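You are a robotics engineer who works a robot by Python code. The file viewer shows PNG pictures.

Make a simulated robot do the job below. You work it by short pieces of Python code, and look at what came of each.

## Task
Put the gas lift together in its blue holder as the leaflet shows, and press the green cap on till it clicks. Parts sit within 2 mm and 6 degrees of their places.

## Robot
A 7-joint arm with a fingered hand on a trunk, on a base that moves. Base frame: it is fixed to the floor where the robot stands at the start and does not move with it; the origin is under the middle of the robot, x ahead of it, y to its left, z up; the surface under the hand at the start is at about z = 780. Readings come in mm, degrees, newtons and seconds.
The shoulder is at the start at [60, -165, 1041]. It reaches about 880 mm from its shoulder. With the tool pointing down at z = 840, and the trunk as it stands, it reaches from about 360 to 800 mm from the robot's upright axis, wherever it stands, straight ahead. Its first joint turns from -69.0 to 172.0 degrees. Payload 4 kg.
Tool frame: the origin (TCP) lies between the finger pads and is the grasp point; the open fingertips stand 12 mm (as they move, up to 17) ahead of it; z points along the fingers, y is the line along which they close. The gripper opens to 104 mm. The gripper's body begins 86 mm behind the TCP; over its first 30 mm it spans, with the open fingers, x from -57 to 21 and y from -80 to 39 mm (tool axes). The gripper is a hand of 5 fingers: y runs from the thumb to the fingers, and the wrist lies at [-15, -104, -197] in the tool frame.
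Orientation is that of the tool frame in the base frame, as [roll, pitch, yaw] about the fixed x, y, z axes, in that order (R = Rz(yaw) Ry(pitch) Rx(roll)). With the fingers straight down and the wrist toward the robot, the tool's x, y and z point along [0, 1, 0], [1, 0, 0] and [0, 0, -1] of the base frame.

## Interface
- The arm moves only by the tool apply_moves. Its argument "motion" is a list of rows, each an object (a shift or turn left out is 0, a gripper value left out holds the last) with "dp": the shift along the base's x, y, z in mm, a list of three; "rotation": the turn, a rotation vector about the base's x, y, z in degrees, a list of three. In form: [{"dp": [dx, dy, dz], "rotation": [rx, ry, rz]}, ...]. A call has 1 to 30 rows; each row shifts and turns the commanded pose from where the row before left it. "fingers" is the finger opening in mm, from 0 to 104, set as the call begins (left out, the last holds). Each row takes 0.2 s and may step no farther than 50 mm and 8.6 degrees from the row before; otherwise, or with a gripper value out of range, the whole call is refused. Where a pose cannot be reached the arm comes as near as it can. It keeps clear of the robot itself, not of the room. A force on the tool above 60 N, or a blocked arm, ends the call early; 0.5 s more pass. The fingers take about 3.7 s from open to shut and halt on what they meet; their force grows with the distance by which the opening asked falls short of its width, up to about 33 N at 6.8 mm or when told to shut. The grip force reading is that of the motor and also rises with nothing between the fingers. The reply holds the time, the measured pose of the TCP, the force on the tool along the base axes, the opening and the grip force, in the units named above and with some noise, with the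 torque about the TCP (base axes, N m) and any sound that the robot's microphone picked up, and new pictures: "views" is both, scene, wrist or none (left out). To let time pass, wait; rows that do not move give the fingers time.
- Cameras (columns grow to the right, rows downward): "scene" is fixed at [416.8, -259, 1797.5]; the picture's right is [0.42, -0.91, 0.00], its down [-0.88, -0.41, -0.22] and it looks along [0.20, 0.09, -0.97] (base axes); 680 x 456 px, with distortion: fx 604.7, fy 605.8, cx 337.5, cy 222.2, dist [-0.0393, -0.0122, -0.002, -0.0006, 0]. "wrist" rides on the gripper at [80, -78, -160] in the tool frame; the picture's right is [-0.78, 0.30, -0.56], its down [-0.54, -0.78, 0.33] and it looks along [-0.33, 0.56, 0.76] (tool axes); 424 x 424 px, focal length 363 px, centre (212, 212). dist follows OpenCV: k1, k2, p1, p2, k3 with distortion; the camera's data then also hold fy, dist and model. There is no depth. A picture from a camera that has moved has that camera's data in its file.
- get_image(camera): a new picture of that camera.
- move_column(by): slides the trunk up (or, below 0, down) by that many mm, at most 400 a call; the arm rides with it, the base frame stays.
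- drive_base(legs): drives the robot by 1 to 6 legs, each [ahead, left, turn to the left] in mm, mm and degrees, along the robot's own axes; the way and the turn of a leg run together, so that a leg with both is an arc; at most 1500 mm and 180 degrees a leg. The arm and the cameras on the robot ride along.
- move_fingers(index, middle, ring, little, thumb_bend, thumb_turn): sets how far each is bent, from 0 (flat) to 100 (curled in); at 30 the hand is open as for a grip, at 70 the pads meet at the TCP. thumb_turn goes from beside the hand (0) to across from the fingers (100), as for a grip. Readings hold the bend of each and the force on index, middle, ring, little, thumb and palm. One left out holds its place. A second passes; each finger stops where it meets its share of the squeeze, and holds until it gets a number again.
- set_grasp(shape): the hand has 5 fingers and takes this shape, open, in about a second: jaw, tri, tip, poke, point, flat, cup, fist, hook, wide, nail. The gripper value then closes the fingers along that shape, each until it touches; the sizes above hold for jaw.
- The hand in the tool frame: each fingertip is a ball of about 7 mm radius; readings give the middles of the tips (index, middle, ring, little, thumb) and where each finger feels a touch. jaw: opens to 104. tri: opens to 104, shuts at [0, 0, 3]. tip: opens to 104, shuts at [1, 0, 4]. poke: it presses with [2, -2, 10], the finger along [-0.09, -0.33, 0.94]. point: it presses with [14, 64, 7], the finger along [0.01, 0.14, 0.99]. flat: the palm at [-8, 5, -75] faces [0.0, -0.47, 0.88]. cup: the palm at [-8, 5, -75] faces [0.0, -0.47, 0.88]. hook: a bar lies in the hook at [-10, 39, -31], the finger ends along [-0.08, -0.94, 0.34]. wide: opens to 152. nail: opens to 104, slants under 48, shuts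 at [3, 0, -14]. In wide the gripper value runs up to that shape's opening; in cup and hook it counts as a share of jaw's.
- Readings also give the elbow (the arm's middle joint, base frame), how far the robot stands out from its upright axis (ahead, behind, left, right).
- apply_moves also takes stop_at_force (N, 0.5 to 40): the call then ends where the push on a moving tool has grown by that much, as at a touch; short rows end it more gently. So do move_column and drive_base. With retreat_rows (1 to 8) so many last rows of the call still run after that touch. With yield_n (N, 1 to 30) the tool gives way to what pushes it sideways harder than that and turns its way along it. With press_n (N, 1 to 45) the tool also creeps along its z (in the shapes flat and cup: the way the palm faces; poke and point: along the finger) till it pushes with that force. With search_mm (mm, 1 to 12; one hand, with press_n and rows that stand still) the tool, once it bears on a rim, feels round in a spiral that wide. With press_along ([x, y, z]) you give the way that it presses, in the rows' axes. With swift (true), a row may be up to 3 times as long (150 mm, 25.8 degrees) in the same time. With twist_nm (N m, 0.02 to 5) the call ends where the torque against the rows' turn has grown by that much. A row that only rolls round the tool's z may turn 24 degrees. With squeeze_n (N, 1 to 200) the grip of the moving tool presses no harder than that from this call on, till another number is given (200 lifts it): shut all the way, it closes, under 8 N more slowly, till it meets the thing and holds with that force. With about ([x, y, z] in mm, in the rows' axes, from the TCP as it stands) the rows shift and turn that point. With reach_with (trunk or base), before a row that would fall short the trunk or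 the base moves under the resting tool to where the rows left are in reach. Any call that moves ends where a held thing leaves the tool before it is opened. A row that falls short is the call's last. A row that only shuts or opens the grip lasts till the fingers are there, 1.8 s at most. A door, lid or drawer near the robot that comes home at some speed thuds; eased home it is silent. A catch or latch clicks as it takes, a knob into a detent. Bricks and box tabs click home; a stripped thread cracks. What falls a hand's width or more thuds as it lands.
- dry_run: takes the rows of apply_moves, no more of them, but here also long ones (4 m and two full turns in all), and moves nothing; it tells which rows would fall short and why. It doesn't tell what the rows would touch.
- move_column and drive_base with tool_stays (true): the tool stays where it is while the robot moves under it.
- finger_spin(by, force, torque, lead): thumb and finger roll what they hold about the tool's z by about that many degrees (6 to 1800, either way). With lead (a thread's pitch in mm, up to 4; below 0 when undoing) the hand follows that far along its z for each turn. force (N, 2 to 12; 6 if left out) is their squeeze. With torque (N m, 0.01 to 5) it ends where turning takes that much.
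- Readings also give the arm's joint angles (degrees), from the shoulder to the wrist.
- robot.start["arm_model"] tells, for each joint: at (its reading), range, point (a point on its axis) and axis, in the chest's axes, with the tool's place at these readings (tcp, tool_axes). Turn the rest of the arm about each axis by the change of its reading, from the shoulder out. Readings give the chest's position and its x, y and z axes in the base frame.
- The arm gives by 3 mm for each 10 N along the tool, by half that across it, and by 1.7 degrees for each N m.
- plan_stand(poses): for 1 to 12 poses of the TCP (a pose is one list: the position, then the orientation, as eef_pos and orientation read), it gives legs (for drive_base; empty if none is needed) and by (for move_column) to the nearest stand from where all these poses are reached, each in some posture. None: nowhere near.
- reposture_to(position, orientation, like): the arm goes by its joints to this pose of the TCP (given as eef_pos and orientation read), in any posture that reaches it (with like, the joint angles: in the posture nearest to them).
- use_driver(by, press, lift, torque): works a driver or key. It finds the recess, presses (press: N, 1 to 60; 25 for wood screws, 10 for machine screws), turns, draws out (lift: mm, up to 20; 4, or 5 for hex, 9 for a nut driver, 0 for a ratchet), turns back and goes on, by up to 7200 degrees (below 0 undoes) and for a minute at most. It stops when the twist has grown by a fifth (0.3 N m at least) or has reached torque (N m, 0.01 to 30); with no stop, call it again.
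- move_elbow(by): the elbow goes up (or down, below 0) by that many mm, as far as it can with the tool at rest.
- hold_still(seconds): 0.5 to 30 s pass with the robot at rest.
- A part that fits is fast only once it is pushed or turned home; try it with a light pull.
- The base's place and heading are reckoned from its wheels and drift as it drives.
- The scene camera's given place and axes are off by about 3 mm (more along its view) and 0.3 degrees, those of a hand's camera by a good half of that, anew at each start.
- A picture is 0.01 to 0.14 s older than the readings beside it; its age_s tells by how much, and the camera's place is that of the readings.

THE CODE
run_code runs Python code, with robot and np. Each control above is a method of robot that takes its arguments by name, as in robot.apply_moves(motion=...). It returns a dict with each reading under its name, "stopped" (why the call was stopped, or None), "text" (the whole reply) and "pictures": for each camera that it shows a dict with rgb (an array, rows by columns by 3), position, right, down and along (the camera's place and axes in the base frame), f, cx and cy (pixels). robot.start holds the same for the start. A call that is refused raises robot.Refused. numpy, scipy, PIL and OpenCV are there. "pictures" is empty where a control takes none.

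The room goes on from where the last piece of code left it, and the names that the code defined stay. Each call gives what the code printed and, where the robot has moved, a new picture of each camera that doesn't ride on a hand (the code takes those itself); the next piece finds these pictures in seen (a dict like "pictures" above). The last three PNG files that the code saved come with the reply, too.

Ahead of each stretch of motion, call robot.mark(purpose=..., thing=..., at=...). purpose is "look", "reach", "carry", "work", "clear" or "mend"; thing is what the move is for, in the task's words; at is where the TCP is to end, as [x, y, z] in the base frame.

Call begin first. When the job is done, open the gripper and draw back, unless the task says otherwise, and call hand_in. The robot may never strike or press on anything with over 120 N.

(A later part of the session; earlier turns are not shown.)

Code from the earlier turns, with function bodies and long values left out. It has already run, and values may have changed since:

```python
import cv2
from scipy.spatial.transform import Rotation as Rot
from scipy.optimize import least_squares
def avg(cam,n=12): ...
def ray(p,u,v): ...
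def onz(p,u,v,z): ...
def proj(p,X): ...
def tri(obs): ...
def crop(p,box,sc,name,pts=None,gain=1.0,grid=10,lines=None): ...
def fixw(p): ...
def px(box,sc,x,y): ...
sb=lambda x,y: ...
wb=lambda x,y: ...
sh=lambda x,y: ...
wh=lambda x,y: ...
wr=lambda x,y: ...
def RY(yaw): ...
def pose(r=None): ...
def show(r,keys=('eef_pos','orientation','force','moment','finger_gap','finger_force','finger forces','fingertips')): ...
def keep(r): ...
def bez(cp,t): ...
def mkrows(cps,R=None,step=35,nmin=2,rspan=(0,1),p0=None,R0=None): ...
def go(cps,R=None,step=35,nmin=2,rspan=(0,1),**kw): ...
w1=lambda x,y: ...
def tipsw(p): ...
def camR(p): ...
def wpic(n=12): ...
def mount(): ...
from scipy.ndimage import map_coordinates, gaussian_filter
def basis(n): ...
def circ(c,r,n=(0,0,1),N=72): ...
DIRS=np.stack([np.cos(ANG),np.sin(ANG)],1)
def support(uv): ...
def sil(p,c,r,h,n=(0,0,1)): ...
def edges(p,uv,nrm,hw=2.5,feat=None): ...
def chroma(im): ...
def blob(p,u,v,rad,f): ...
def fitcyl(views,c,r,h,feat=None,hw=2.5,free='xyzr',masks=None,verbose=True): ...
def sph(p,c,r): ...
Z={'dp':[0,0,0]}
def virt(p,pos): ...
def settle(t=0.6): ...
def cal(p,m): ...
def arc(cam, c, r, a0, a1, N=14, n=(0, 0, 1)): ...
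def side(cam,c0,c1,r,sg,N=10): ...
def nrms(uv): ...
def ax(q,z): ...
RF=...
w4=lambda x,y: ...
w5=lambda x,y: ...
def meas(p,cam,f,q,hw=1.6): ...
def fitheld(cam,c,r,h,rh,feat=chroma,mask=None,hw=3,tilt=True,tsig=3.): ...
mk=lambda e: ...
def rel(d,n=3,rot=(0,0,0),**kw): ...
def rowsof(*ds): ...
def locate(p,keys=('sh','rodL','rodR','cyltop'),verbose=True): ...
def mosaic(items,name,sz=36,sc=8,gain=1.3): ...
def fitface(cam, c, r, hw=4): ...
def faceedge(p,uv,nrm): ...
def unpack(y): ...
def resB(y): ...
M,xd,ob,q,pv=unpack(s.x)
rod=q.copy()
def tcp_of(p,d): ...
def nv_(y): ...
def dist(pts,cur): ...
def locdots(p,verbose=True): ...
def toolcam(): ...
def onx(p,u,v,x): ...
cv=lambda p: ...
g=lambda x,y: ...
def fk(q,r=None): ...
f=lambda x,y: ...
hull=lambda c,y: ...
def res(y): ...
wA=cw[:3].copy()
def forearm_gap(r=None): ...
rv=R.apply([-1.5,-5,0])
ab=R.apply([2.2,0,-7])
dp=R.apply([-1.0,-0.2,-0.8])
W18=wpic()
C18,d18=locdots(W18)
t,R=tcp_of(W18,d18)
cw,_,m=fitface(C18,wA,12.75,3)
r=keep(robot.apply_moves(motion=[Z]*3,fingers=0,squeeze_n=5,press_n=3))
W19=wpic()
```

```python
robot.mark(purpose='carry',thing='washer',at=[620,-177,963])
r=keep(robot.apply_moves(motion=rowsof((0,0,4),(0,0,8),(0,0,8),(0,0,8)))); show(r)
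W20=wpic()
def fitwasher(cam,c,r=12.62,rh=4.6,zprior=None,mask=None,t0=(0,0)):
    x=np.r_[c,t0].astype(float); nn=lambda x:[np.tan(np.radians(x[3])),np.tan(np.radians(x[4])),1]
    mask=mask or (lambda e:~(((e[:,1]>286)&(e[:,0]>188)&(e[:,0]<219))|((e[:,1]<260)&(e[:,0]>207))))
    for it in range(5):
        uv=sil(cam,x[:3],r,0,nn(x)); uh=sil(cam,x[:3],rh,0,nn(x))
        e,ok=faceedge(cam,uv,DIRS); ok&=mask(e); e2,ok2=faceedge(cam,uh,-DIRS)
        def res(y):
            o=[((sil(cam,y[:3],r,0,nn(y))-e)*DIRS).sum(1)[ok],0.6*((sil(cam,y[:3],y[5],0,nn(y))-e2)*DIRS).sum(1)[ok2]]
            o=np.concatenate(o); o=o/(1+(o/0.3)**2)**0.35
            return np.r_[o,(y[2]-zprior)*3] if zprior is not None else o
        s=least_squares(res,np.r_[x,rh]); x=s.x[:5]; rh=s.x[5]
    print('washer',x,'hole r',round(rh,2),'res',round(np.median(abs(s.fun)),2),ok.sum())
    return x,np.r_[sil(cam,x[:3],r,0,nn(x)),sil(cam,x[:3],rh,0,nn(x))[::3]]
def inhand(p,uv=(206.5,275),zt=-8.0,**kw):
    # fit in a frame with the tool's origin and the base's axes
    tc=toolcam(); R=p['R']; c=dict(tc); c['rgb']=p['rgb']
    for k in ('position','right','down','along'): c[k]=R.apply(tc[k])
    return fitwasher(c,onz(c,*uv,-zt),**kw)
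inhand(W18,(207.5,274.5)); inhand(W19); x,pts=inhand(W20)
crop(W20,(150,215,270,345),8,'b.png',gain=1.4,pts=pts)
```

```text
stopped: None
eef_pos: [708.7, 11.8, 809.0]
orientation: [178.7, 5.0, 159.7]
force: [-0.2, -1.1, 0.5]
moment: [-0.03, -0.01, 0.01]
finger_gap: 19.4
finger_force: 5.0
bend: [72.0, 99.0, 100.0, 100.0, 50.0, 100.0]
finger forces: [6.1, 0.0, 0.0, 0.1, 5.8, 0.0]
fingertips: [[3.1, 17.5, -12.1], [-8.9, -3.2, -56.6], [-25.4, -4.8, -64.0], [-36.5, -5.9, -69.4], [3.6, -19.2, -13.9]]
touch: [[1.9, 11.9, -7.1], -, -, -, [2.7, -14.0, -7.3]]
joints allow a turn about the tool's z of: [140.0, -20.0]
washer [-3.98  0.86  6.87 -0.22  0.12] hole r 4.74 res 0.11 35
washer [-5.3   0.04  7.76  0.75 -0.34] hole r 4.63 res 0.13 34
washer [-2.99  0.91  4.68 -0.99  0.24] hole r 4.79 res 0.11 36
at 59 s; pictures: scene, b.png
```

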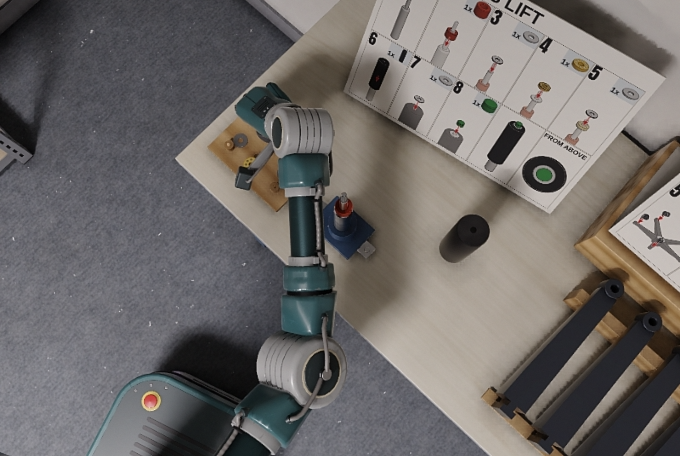

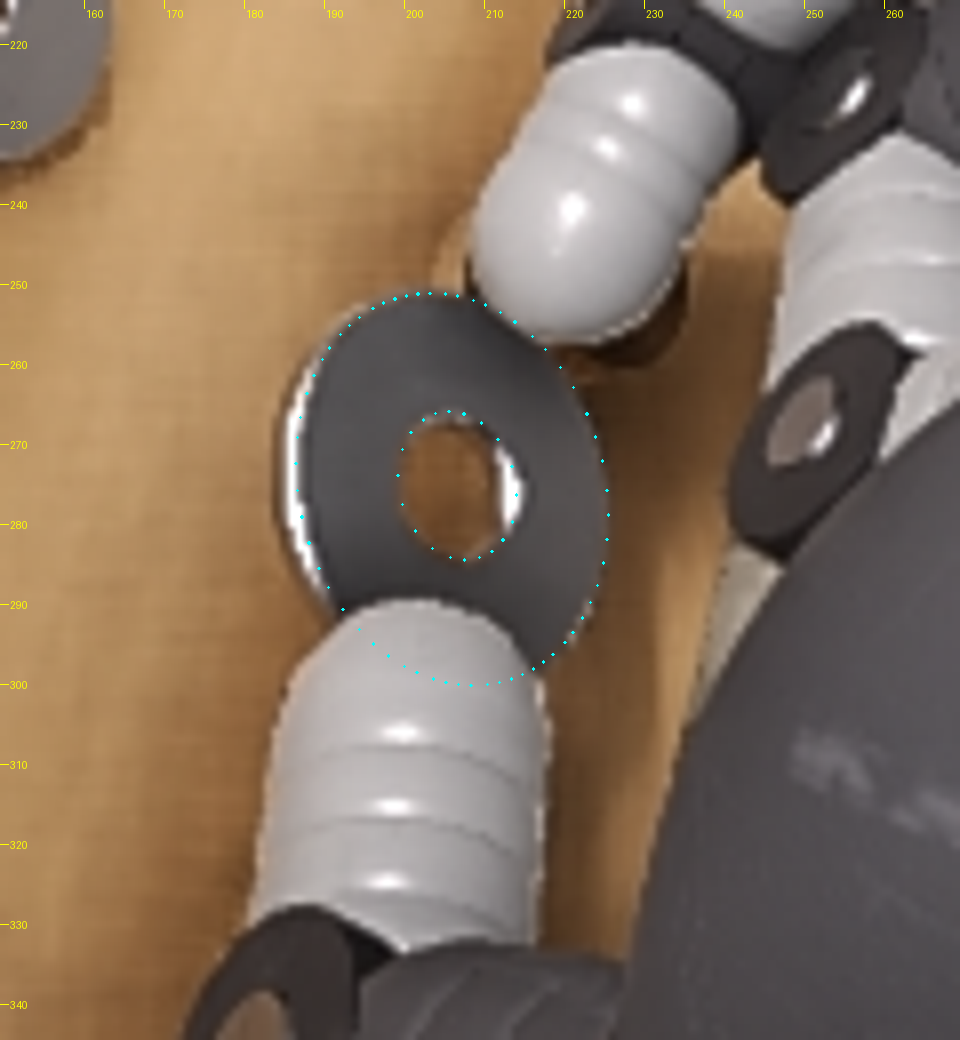

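```python
x,pts=inhand(W20,zprior=6.8); off=x[:3].copy()
tg=np.r_[rod[:2]-off[:2],rod[2]+2.5+7-off[2]]; print(tg)
rows,Q=mkrows([[709,12,1000],[660,-90,1050],[tg[0],tg[1],1050],tg],None,step=36); print(np.round(Q))
dr=robot.dry_run(motion=rows)['text']; print(dr)
if dr.startswith('every'):
    r=keep(robot.apply_moves(motion=rows)); print(r['stopped'])
    r=settle(0.7); show(r)
    W21=wpic(); C21=locate(W21,('sh','shL','shR','rodL','rodR'))
    x,pts=inhand(W21,zprior=6.8)
    crop(W21,(110,235,250,345),8,'b.png',gain=1.2,pts=np.concatenate([pts]+[f(C21,rod) for f in RF.values()]))
```

```text
washer [-4.6   0.22  6.79  0.1   0.74] hole r 4.75 res 0.12 36
[ 620.81 -176.64  996.43]
[[ 709.   12.  809.]
 [ 709.   12.  821.]
 [ 708.   11.  839.]
 [ 707.    8.  863.]
 [ 705.    3.  892.]
 [ 701.   -6.  922.]
 [ 694.  -19.  953.]
 [ 685.  -39.  981.]
 [ 673.  -63. 1005.]
 [ 661.  -90. 1021.]
 [ 648. -118. 1030.]
 [ 636. -144. 1031.]
 [ 626. -165. 1022.]
 [ 622. -175. 1008.]
 [ 621. -177.  996.]]
every row is in reach
fingertips at the last pose, as now bent (base frame): [[623.0, -159.0, 1008.0], [624.0, -181.0, 1053.0], [637.0, -189.0, 1061.0], [648.0, -194.0, 1067.0], [611.0, -193.0, 1009.0]]
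None
stopped: None
eef_pos: [619.8, -175.5, 995.5]
orientation: [178.7, 5.0, 159.7]
force: [0.4, -0.4, -0.1]
mean force: [0.15, -0.06, -0.12]
moment: [0.03, -0.02, 0.0]
finger_gap: 19.4
finger_force: 4.8
bend: [72.0, 99.0, 100.0, 100.0, 50.0, 100.0]
finger forces: [5.7, 0.0, 0.0, 0.0, 5.8, 0.0]
fingertips: [[3.1, 17.5, -12.1], [-8.9, -3.2, -56.6], [-25.4, -4.8, -64.0], [-36.5, -5.9, -69.4], [3.6, -19.2, -13.9]]
touch: [[2.0, 11.2, -6.9], -, -, -, [3.7, -13.5, -7.7]]
view corr [ 0.53 -0.01  0.02 -0.01  0.08 -0.02] 0.12142560831655662
washer [-4.62  0.22  6.81  0.79 -0.42] hole r 4.73 res 0.12 35
at 63 s; pictures: scene, b.png
```

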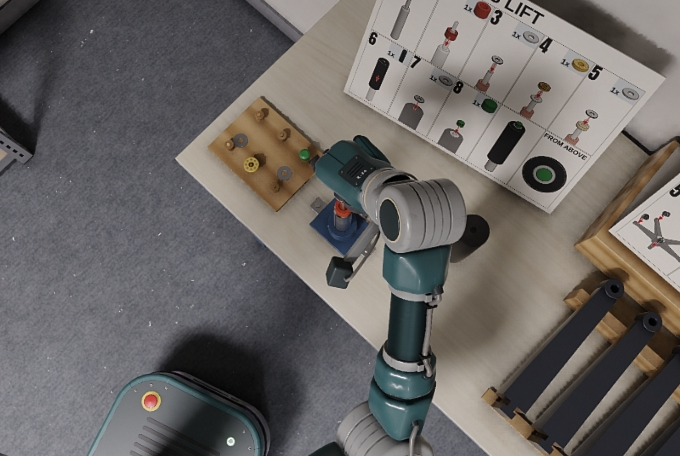

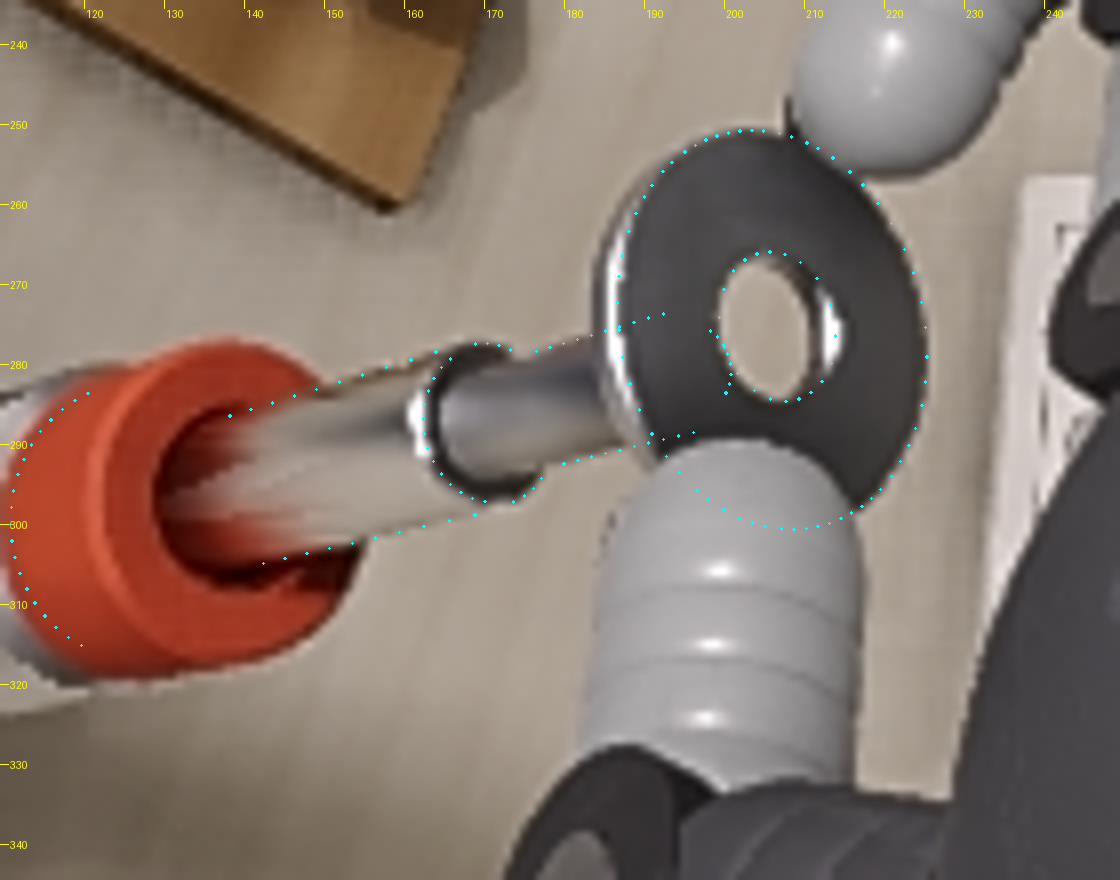

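```python
def tcp_cam(c):
    tc=toolcam(); R=camR(c)*camR(tc).inv(); return c['position']-R.apply(tc['position']),R
t,R=tcp_cam(C21); print(t,R.as_euler('xyz',degrees=True),'washer',t+x[:3],'rod',rod[:3],'err',t+x[:3]-rod[:3])
S1=avg('scene',12)
crop(S1,(320,170,375,225),14,'a.png',gain=1.4)
```

```text
[ 620.83 -175.37  995.35] [178.78   5.01 159.76] washer [ 616.22 -175.16 1002.15] rod [ 616.21 -176.42  993.71] err [0.   1.26 8.44]
at 63 s; pictures: a.png
```

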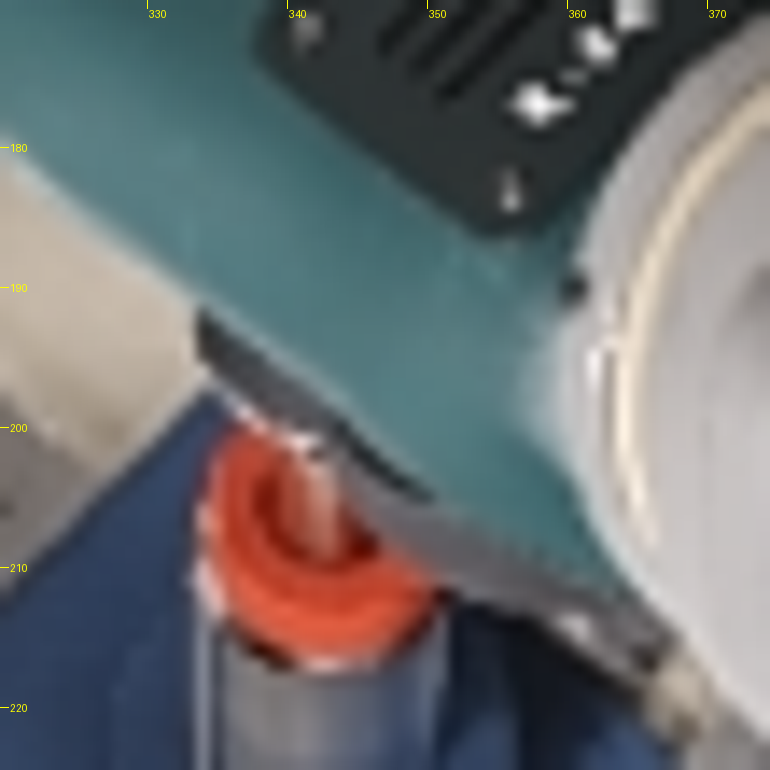

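```python
def check(zp=6.8,keys=('sh','shL','shR','rodL','rodR'),box=(140,235,250,325),sc=10,name='b.png',t_=0.6,**kw):
    global Wc,Cc
    r=settle(t_); print(r['eef_pos'],r['mean force'],r['finger forces'],r['finger_gap'],r.get('touch'))
    Wc=wpic(); Cc=locate(Wc,keys)
    x,pts=inhand(Wc,zprior=zp,**kw); t,R=tcp_cam(Cc); print('tcp',t,'err',t+x[:3]-rod[:3])
    crop(Wc,box,sc,name,gain=1.3,pts=np.concatenate([pts]+[f(Cc,rod) for f in RF.values()]))
    return t+x[:3]-rod[:3]
r=keep(robot.apply_moves(motion=rowsof((0,-.9,-2),(0,-.35,-2),(0,0,-1.2)),stop_at_force=1.5)); print(r['stopped'])
e=check()
```

```text
None
[621.9, -176.4, 991.0] [0.04, -0.19, -0.16] [5.8, 0.0, 0.0, 0.0, 5.8, 0.1] 19.4 [[1.7, 12.0, -6.8], None, None, None, [3.3, -13.7, -8.2]]
view corr [ 0.06 -0.49  0.03  0.08  0.01  0.01] 0.35452419337891866
washer [-4.69  0.17  6.81  0.94 -0.12] hole r 4.71 res 0.12 36
tcp [ 620.64 -176.99  989.93] err [-0.27 -0.41  3.02]
at 65 s; pictures: scene, b.png
```

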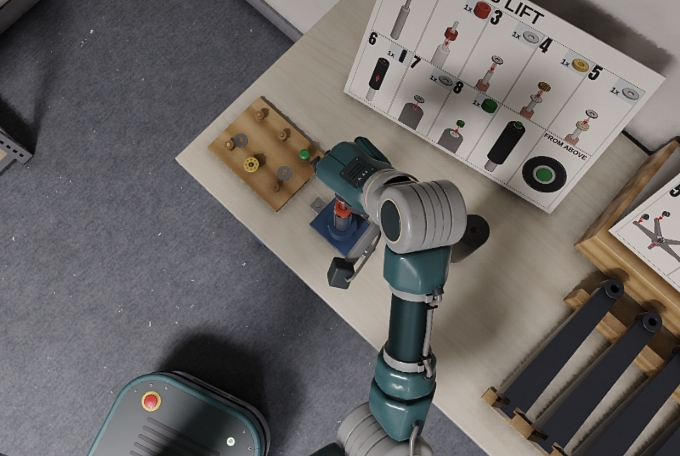

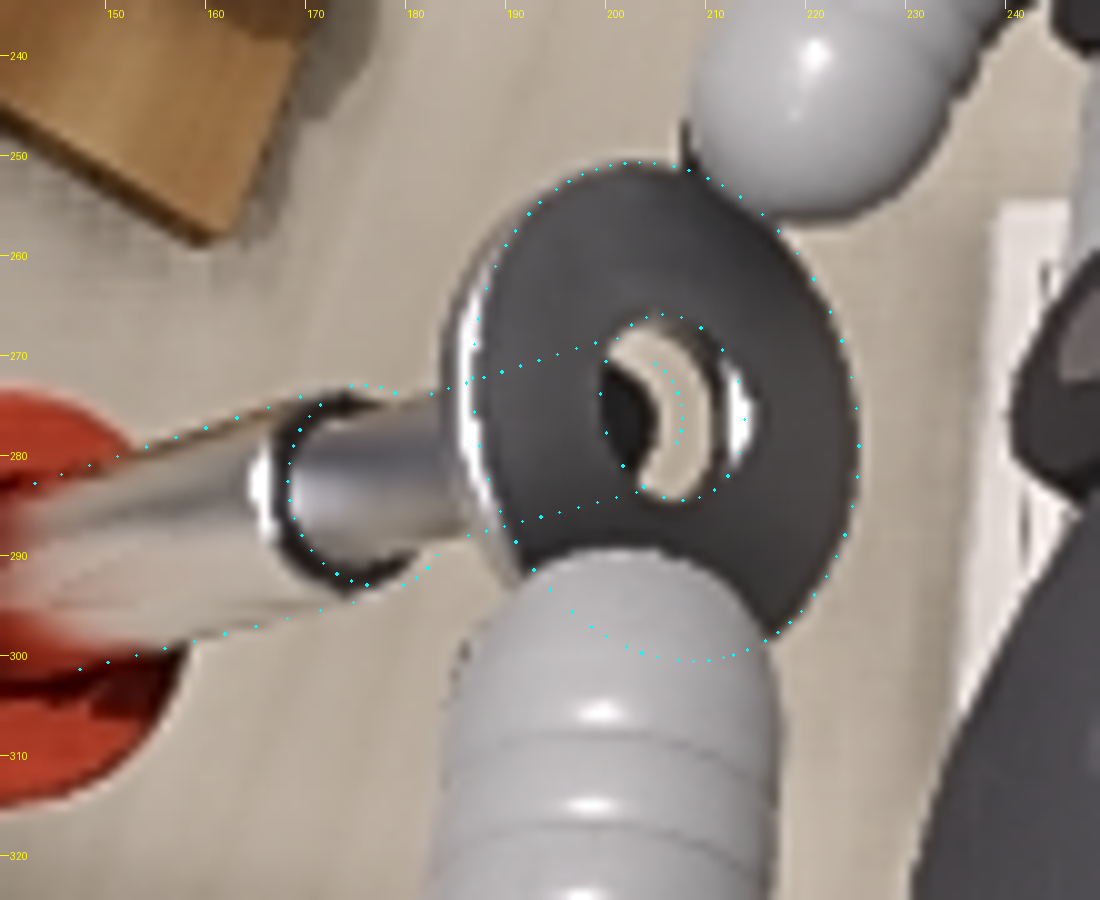

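```python
def locate(p,keys=('sh','shL','shR','rodL','rodR'),verbose=True,RFx=None,dark=('sh','shL','shR','pintop','cyltop')):
    RFx=RFx or RF
    cam=cal(p,M); L=p['rgb'].mean(-1); best=(-1e9,0,0)
    U=[(k,RFx[k](cam,rod)) for k in keys]; U=[(k,u,nrms(u)) for k,u in U]
    for du in np.arange(-4,4.1,0.4):
        for dv in np.arange(-4,4.1,0.4):
            sc=0
            for k,u,n in U:
                a=u+[du,dv]-0.7*n; b=u+[du,dv]+0.7*n
                g=map_coordinates(L,a[:,::-1].T,order=1)-map_coordinates(L,b[:,::-1].T,order=1)
                sc+=np.clip(g,-60,60).sum() if k in dark else np.clip(abs(g),0,40).sum()
            if sc>best[0]: best=(sc,du,dv)
    d=np.array([0,0,0,np.degrees(best[2]/375),-np.degrees(best[1]/370),0])
    for it in range(2):
        cam=cal(p,M+d); mm=[(k,*meas(p,cam,RFx[k],rod,1.1)) for k in keys]
        def res(d):
            c=cal(p,M+d); o=np.concatenate([((RFx[k](c,rod)-e)*n).sum(1)[ok] for k,e,n,ok in mm]); o=o/(1+(o/0.4)**2)**0.25
            return np.r_[o,d[:3]/0.6*.45,d[3:]/0.1*.45]
        s=least_squares(res,d); d=s.x
    if verbose: print('view corr',np.array(best),d,round(np.median(abs(s.fun)),2))
    return cal(p,M+d)
Cc=locate(Wc,('sh','shL','shR','rodL','rodR','pintop'))
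x,pts=inhand(Wc,zprior=6.8); t,R=tcp_cam(Cc); print('tcp',t,'err',t+x[:3]-rod[:3]); print('view dir',(t-Cc['position']))
crop(Wc,(140,235,250,325),10,'b.png',gain=1.3,pts=np.concatenate([pts]+[f(Cc,rod) for f in RF.values()]))
```

```text
view corr [2257.01   -2.4     2.  ] [ 1.02 -0.86  0.11  0.08  0.1  -0.02] 0.18
washer [-4.69  0.17  6.81  0.94 -0.12] hole r 4.71 res 0.12 36
tcp [ 621.58 -176.62  990.78] err [ 0.67 -0.03  3.87]
view dir [ 116.63   43.61 -149.98]
at 65 s; pictures: b.png
```

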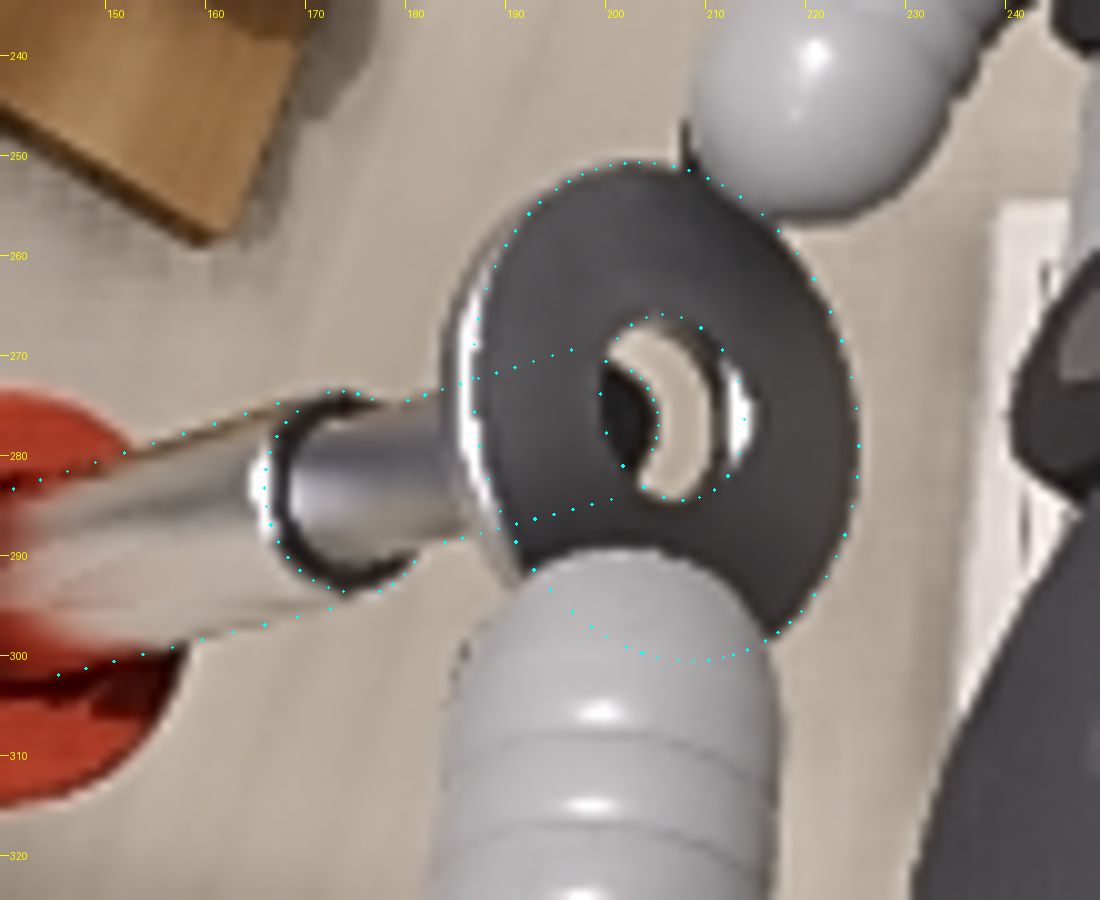

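```python
r=keep(robot.apply_moves(motion=rowsof((-.7,0,-.6),(0,0,-1.5),(0,0,-1.5),(0,0,-2),(0,0,-2.5)),stop_at_force=1.5)); print(r['stopped'])
e=check()
```

```text
None
[621.7, -176.8, 982.2] [0.19, -0.34, -0.14] [5.9, 0.0, 0.1, 0.0, 5.7, 0.0] 19.4 [[2.0, 12.0, -6.8], None, None, None, [3.1, -14.5, -8.8]]
view corr [1308.54    1.2     0.8 ] [-0.28 -0.47  0.07  0.04 -0.03 -0.  ] 0.21
washer [-4.75  0.15  6.81  1.   -0.28] hole r 4.52 res 0.17 35
tcp [ 620.17 -176.58  983.73] err [-0.79 -0.01 -3.17]
at 67 s; pictures: scene, b.png
```

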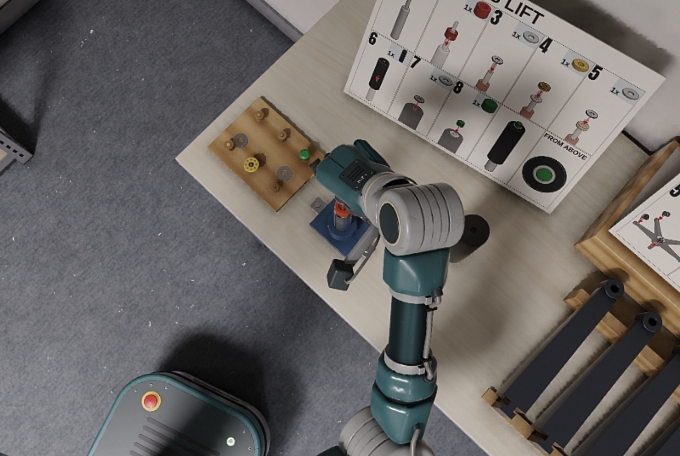

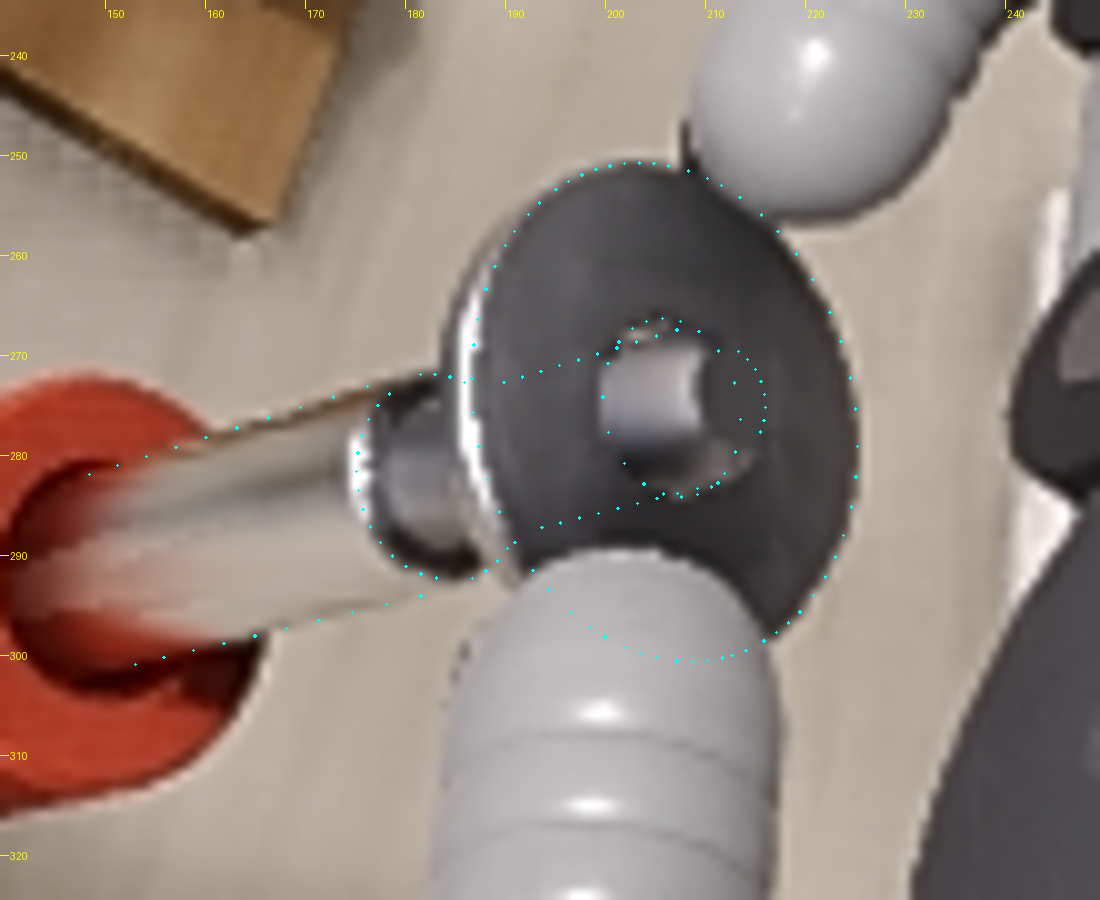

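```python
r=keep(robot.apply_moves(motion=rowsof((0.1,0,-4),(0,0,-5),(0,0,-4),(0,0,-2.5),(0,0,-1.5),(0,0,-1.2)),stop_at_force=1.5)); print(r['stopped'])
r=settle(0.5); show(r)
W22=wpic(); x,pts=inhand(W22,zprior=6.8)
crop(W22,(140,225,260,325),9,'b.png',gain=1.3,pts=np.concatenate([f(cal(W22,M),rod) for f in RF.values()]))
```

```text
stopped in row 6: the force on the tool changed by as much as was asked; the commanded pose now lies on the row's line, as far along as the tool got
stopped: None
eef_pos: [620.6, -177.3, 965.1]
orientation: [178.7, 5.0, 159.6]
force: [-0.5, 0.4, -0.8]
mean force: [0.44, 0.18, 0.2]
moment: [-0.01, 0.0, 0.01]
finger_gap: 19.4
finger_force: 5.0
bend: [72.0, 99.0, 100.0, 100.0, 50.0, 100.0]
finger forces: [6.1, 0.0, 0.1, 0.0, 6.1, 0.0]
fingertips: [[3.1, 17.5, -12.1], [-8.9, -3.2, -56.6], [-25.4, -4.8, -64.0], [-36.5, -5.9, -69.4], [1.7, -18.7, -14.4]]
touch: [[2.5, 11.8, -7.3], -, -, -, [2.7, -14.3, -7.9]]
washer [-4.61  0.31  6.8   1.01 -0.85] hole r 4.75 res 0.12 32
at 69 s; pictures: scene, b.png
```

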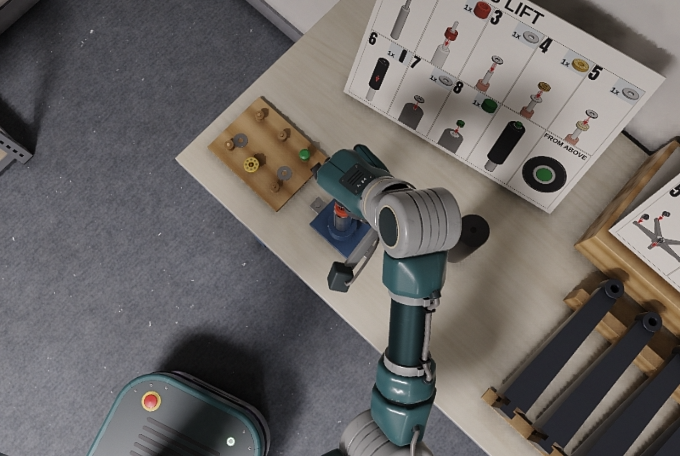

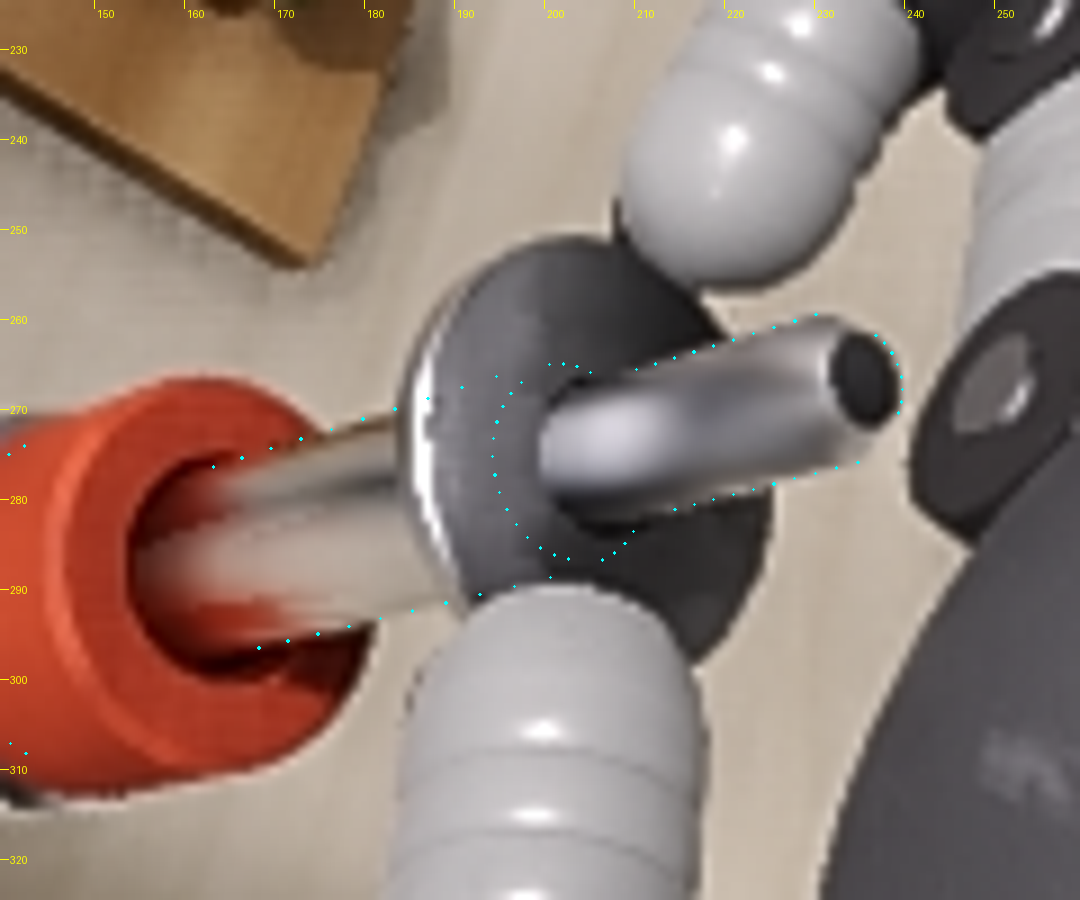

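```python
def RN(yaw): return RY(yaw)*Rot.from_rotvec([-1.3,0,0],degrees=True)
def wristgap(Q,R0,R1,rspan=(0,1),ztop=995,rr=13):
    out=[]; n=len(Q)-1; u=np.linspace(0,1,n+1); e=0.3*u+0.7*(3*u**2-2*u**3); er=np.clip((e-rspan[0])/(rspan[1]-rspan[0]),0,1)
    rv=(R1*R0.inv()).as_rotvec()
    for q,k in zip(Q,er):
        R=Rot.from_rotvec(rv*k)*R0; g=[]
        for c,rad in (([-15,-104,-197],45),([-15,-70,-152],35),([-15,-35,-105],45),([5,-50,-60],20),([3,-50,-24],10)):
            X=q+R.apply(c); g.append(np.hypot(max(np.linalg.norm(X[:2]-rod[:2])-rr,0),max(X[2]-ztop,0))-rad)
        out.append(min(g))
    return np.round(out)
robot.mark(purpose='clear',thing='washer',at=[620,-177,1003])
r=keep(robot.apply_moves(motion=[Z],fingers=36))
r=keep(robot.apply_moves(motion=rowsof((0,0,6),(0,0,13),(0,0,17))))
p,R0=pose()
YEL=xd.mean(0); Rn=RN(135); tg=YEL-Rn.apply([3.8,-0.8,0]); tg[2]=808
robot.mark(purpose='reach',thing='yellow bearing',at=[float(tg[0]),float(tg[1]),795.5])
rows,Q=mkrows([p+[0,10,35],[tg[0],tg[1],1030],[tg[0],tg[1],930],tg],Rn,step=42,rspan=(0.05,0.7)); print(wristgap(Q,R0,Rn,(0.05,0.7)))
r=keep(robot.apply_moves(motion=rows)); print(r['stopped'])
r=settle(0.7); show(r); print(forearm_gap())
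W23=wpic(); C23,d23=locdots(W23); t,R=tcp_cam(C23); print(t,'in tool',R.inv().apply(YEL-t))
crop(W23,(0,0,424,424),2.5,'b.png',gain=1.3,grid=20,pts=np.r_[proj(C23,xd),sil(C23,YEL,13,6)])
```

```text
[37. 37. 35. 35. 47. 73. 82. 82. 72. 54. 46. 43.]
None
stopped: None
eef_pos: [649.3, 6.2, 807.9]
orientation: [178.9, -0.2, 135.1]
force: [0.3, -0.6, -0.8]
mean force: [-0.04, -0.04, -0.19]
moment: [0.01, -0.02, -0.02]
finger_gap: 36.9
finger_force: 0.2
bend: [67.0, 93.0, 95.0, 96.0, 45.0, 100.0]
finger forces: [0.0, 0.0, 0.0, 0.1, 0.0, 0.0]
fingertips: [[1.4, 26.1, -14.7], [-9.5, -3.1, -46.7], [-24.9, -7.2, -55.3], [-35.9, -7.7, -62.0], [1.2, -27.0, -15.3]]
(np.float64(97.35360855139876), array([ 552.68, -102.65,  993.72]), array([ 351.3 , -280.29,  908.36]), array([ 580.46,  -78.15, 1005.49]))
corr [ 0.62  0.37 -0.12 -0.05  0.09 -0.02] 8
[649.33   6.38 808.22] in tool [ 4.2  -1.96  3.44]
at 75 s; pictures: scene, b.png
```

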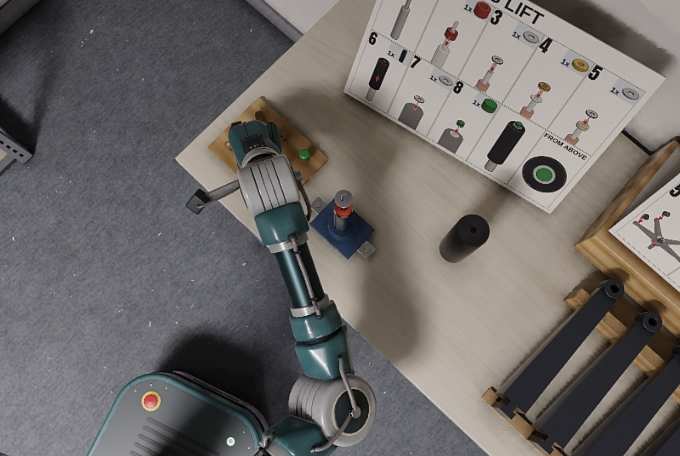

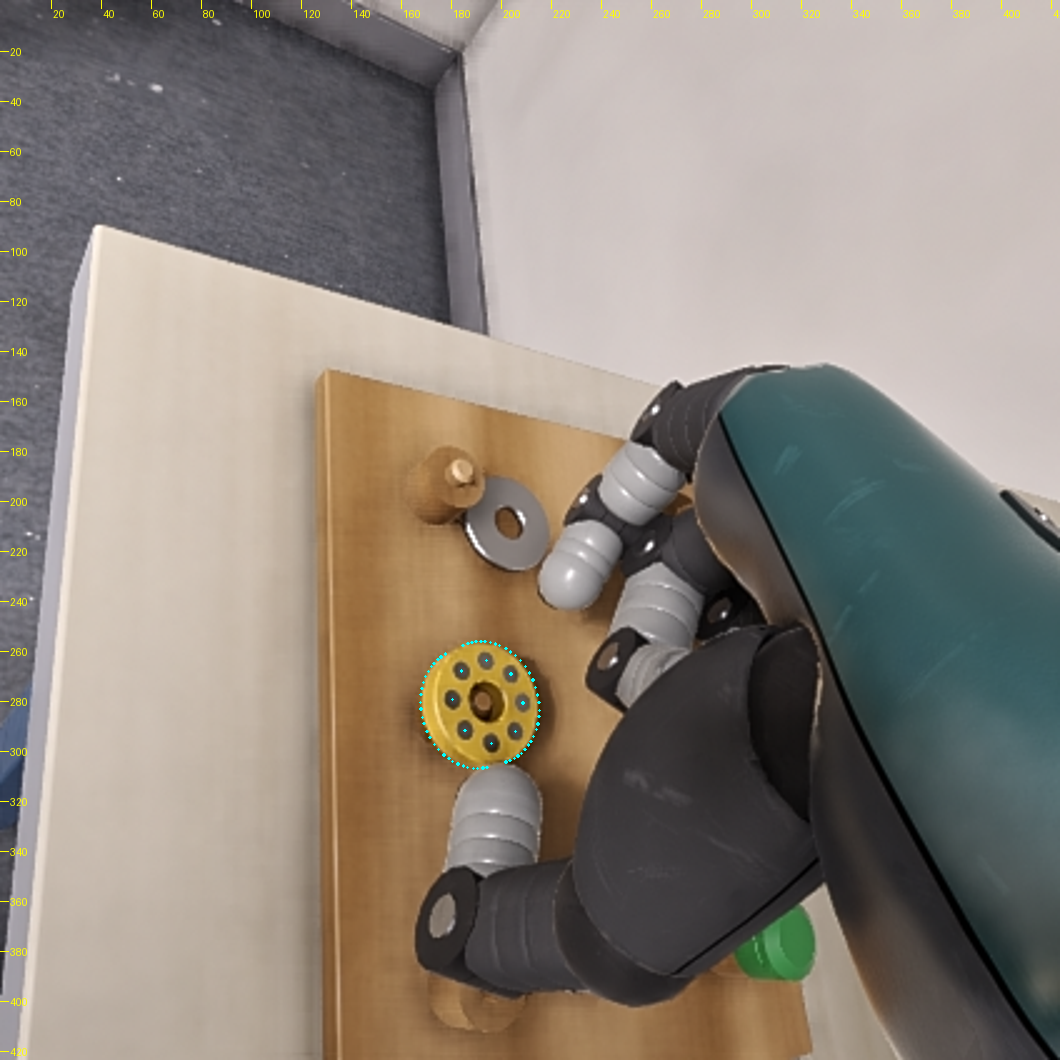

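```python
def fitbearing(p,uv0,zprior=None,z0=8.7):
    tc=toolcam(); R=p['R']; c=dict(tc); c['rgb']=p['rgb']
    for k in ('position','right','down','along'): c[k]=R.apply(tc[k])
    im=p['rgb']; yel=(im[...,0]+im[...,1])/2-im[...,2]>0.45*im[...,0]; yel&=im[...,1]>0.74*im[...,0]
    grey=(im[...,0]-im[...,2]<0.4*im[...,0])
    n,lab,st,ce=cv2.connectedComponentsWithStats(grey.astype(np.uint8),connectivity=4)
    pts=[ce[i] for i in range(1,n) if 25<st[i,4]<110 and 10<np.linalg.norm(ce[i]-uv0)<23]
    pts=np.array([blob(p,*a,5.8,lambda c:c[:,2]-c[:,0]) for a in pts])
    nn=lambda x:[np.tan(np.radians(x[3])),np.tan(np.radians(x[4])),1]
    c0=onz(c,*uv0,z0); X=np.array([onz(c,*a,z0) for a in pts])-c0; an=np.degrees(np.arctan2(X[:,1],X[:,0]))
    ph=np.degrees(np.angle(np.exp(8j*np.radians(an)).sum()))/8; k=np.round((an-ph)/45)
    def mod(y):
        a,b,n=basis(nn(y)); th=np.radians(y[5]+45*k); return proj(c,y[:3]+8.75*(np.outer(np.cos(th),a)+np.outer(np.sin(th),b)))
    s=least_squares(lambda y:np.r_[(mod(y)-pts).ravel(),[] if zprior is None else [(y[2]-zprior)*3]],np.r_[c0,0,0,ph],loss='soft_l1',f_scale=0.2)
    print('bearing',s.x,len(pts),'res',np.abs(s.fun).mean().round(2)); return s.x,np.r_[mod(s.x),sil(c,s.x[:3],13,6,nn(s.x))]
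fitbearing(W23,np.array([195,280]),z0=-3.4); print(YEL-t)
r=keep(robot.apply_moves(motion=rowsof((-.4,0,-4),(-.25,-.1,-5),(0,0,-3.1)))); 
r=keep(robot.apply_moves(motion=[Z],fingers=0,squeeze_n=5))
r=settle(); show(r)
W24=wpic()
try: x,pts=fitbearing(W24,np.array([208,274]))
except Exception as ex: print(ex); pts=None
crop(W24,(150,215,270,345),8,'b.png',gain=1.3,pts=pts)
```

```text
Traceback (most recent call last):
  File "code50", line 17, in <module>
    fitbearing(W23,np.array([195,280]),z0=-3.4); print(YEL-t)
    ~~~~~~~~~~^^^^^^^^^^^^^^^^^^^^^^^^^^^^^^^^^
  File "code50", line 11, in fitbearing
    c0=onz(c,*uv0,z0); X=np.array([onz(c,*a,z0) for a in pts])-c0; an=np.degrees(np.arctan2(X[:,1],X[:,0]))
                         ~~~~~~~~~~~~~~~~~~~~~~~~~~~~~~~~~~~~~^~~
ValueError: operands could not be broadcast together with shapes (0,) (3,)
at 75 s; pictures: none, as the robot has not moved
```

```python
im=W23['rgb']; print(im[280,180:212:2].round())
def fitbearing(p,uv0,zprior=None,z0=8.7):
    tc=toolcam(); R=p['R']; c=dict(tc); c['rgb']=p['rgb']
    for k in ('position','right','down','along'): c[k]=R.apply(tc[k])
    im=p['rgb']; F=im[...,0]; Dg=gaussian_filter(F,4.5)-gaussian_filter(F,1.8)
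    best=(-1e9,)
    th=np.radians(45*np.arange(8))
    for du in range(-6,7):
        for dv in range(-6,7):
            c0=onz(c,uv0[0]+du,uv0[1]+dv,z0)
            for ph in range(0,45,5):
                u=proj(c,c0+8.75*np.stack([np.cos(th+np.radians(ph)),np.sin(th+np.radians(ph)),0*th],1)); sc=map_coordinates(Dg,u[:,::-1].T,order=1).sum()
                if sc>best[0]: best=(sc,c0,ph,u)
    _,c0,ph,u=best
    pts=np.array([blob(p,*a,5.6,lambda c:-c[:,0]) for a in u]); ok=np.linalg.norm(pts-u,axis=1)<2
    ok&=~((pts[:,1]>286)&(pts[:,0]>188)&(pts[:,0]<214)&(z0>0))
    pts=pts[ok]; k=np.arange(8)[ok]
    nn=lambda x:[np.tan(np.radians(x[3])),np.tan(np.radians(x[4])),1]
    def mod(y):
        a,b,n=basis(nn(y)); th=np.radians(y[5]+45*k); return proj(c,y[:3]+8.75*(np.outer(np.cos(th),a)+np.outer(np.sin(th),b)))
    s=least_squares(lambda y:np.r_[(mod(y)-pts).ravel(),[] if zprior is None else [(y[2]-zprior)*3]],np.r_[c0,0,0,ph],loss='soft_l1',f_scale=0.2)
    print('bearing',s.x,len(pts),'res',np.abs(s.fun).mean().round(2)); return s.x,np.r_[mod(s.x),sil(c,s.x[:3],13,6,nn(s.x))]
fitbearing(W23,np.array([195,280]),z0=-3.4); print(YEL-t)
```

```text
[[ 50.  47.  46.]
 [ 55.  50.  45.]
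 [113.  93.  47.]
 [152. 126.  58.]
 [ 59.  37.   7.]
 [106.  79.  54.]
 [101.  70.  39.]
 [100.  69.  39.]
 [ 80.  53.  23.]
 [ 75.  50.  13.]
 [ 76.  51.   8.]
 [175. 149.  91.]
 [129. 102.  38.]
 [ 85.  70.  44.]
 [ 75.  69.  68.]
 [ 74.  66.  59.]]
bearing [-4.2   1.63 -3.68  0.16 -0.07 26.2 ] 8 res 0.04
[-4.31  1.64 -3.48]
at 75 s; pictures: none, as the robot has not moved
```

```python
robot.mark(purpose='reach',thing='yellow bearing',at=[648.7,6.3,796])
r=keep(robot.apply_moves(motion=rowsof((-.4,0,-4),(-.2,-.1,-5),(0,0,-3.3)))); 
r=keep(robot.apply_moves(motion=[Z],fingers=0,squeeze_n=5))
r=settle(); show(r)
W24=wpic()
try: x,pts=fitbearing(W24,np.array([208,274]))
except Exception as ex: print(ex); pts=None
crop(W24,(150,215,270,345),8,'b.png',gain=1.3,pts=pts)
```

```text
stopped: None
eef_pos: [647.4, 5.6, 797.1]
orientation: [178.9, -0.2, 135.1]
force: [-0.8, 0.8, 2.8]
mean force: [-0.15, 0.09, 2.33]
moment: [-0.03, 0.0, 0.0]
finger_gap: 19.2
finger_force: 5.0
bend: [72.0, 99.0, 100.0, 100.0, 50.0, 100.0]
finger forces: [6.0, 0.1, 0.0, 0.1, 6.2, 0.1]
fingertips: [[2.2, 17.6, -12.9], [-9.6, -3.3, -56.8], [-24.2, -6.4, -62.8], [-35.3, -7.2, -68.6], [3.0, -18.2, -14.8]]
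touch: [[0.9, 11.7, -8.3], -, -, -, [4.0, -14.5, -8.6]]
bearing [-6.37  1.84 10.24  0.19 -3.21 23.2 ] 6 res 0.1
at 78 s; pictures: scene, b.png
```

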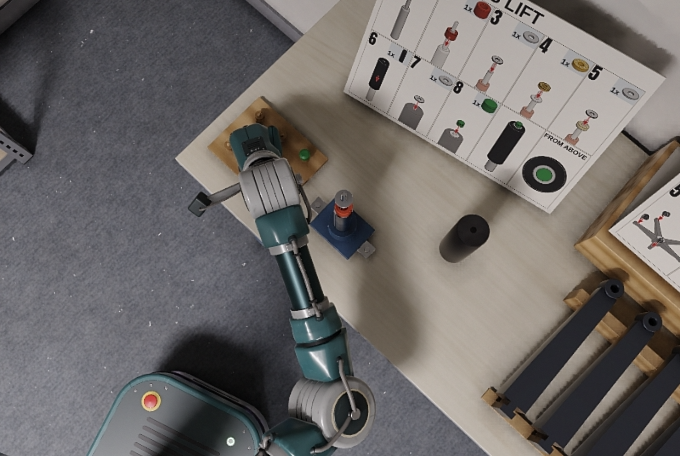

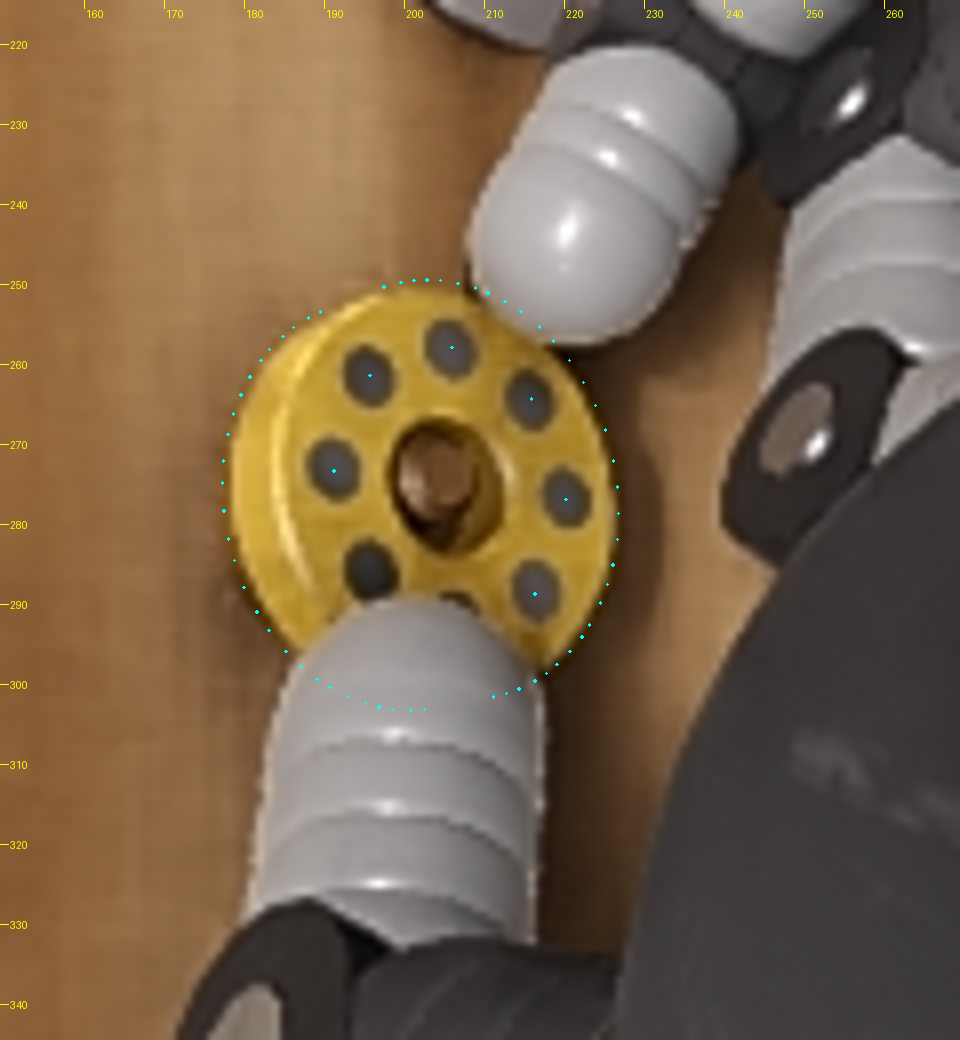

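```python
robot.mark(purpose='carry',thing='yellow bearing',at=[621,-178,970])
r=keep(robot.apply_moves(motion=rowsof((0,0,4),(0,0,8),(0,0,8),(0,0,8)))); print(r['finger_gap'],r['finger forces'],r.get('touch'))
W25=wpic(); fitbearing(W25,np.array([206,274])); x,pts=fitbearing(W25,np.array([206,274]),zprior=7.8); off=x[:3].copy()
crop(W25,(150,215,270,345),6,'a.png',gain=1.3,pts=pts)
if r['finger_gap']>17 and np.hypot(*x[3:5])<5:
    tg=np.r_[rod[:2]-off[:2],rod[2]+6+7-off[2]]; print(tg); p,_=pose()
    r=go([[p[0],p[1],1000],[640,-90,1050],[tg[0],tg[1],1050],tg],None,step=36); print(r['stopped'])
    r=settle(0.7); show(r)
    W26=wpic(); x,pts=fitbearing(W26,np.array([206,274]),zprior=7.8)
    c=cal(W26,M)
    crop(W26,(110,235,250,345),8,'b.png',gain=1.2,pts=np.concatenate([pts,sil(c,ax(rod,rod[3]+2.3),12.62,0)]))
```

```text
19.1 [5.8, 0.0, 0.1, 0.0, 5.7, 0.0] [[1.6, 11.8, -7.7], None, None, None, [4.4, -14.1, -7.6]]
bearing [-5.12  1.94  8.67  0.63 -1.87 22.94] 7 res 0.15
bearing [-4.49  1.97  7.8   0.18 -1.77 22.9 ] 7 res 0.14
[ 620.7  -178.38  998.91]
None
stopped: None
eef_pos: [619.5, -179.4, 997.2]
orientation: [178.9, -0.2, 135.1]
force: [0.4, 0.0, 0.2]
mean force: [-0.01, -0.14, 0.1]
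moment: [-0.01, -0.01, 0.0]
finger_gap: 19.1
finger_force: 4.9
bend: [72.0, 99.0, 100.0, 100.0, 50.0, 100.0]
finger forces: [5.5, 0.0, 0.0, 0.0, 5.4, 0.1]
fingertips: [[2.2, 17.6, -12.9], [-9.0, -2.4, -57.4], [-24.9, -4.6, -63.6], [-37.3, -6.5, -67.8], [3.0, -18.2, -14.8]]
touch: [[1.0, 11.7, -7.7], -, -, -, [3.8, -12.8, -7.6]]
bearing [-4.44  2.06  7.8  -0.15 -0.77 22.57] 6 res 0.08
at 83 s; pictures: scene, a.png, b.png
```

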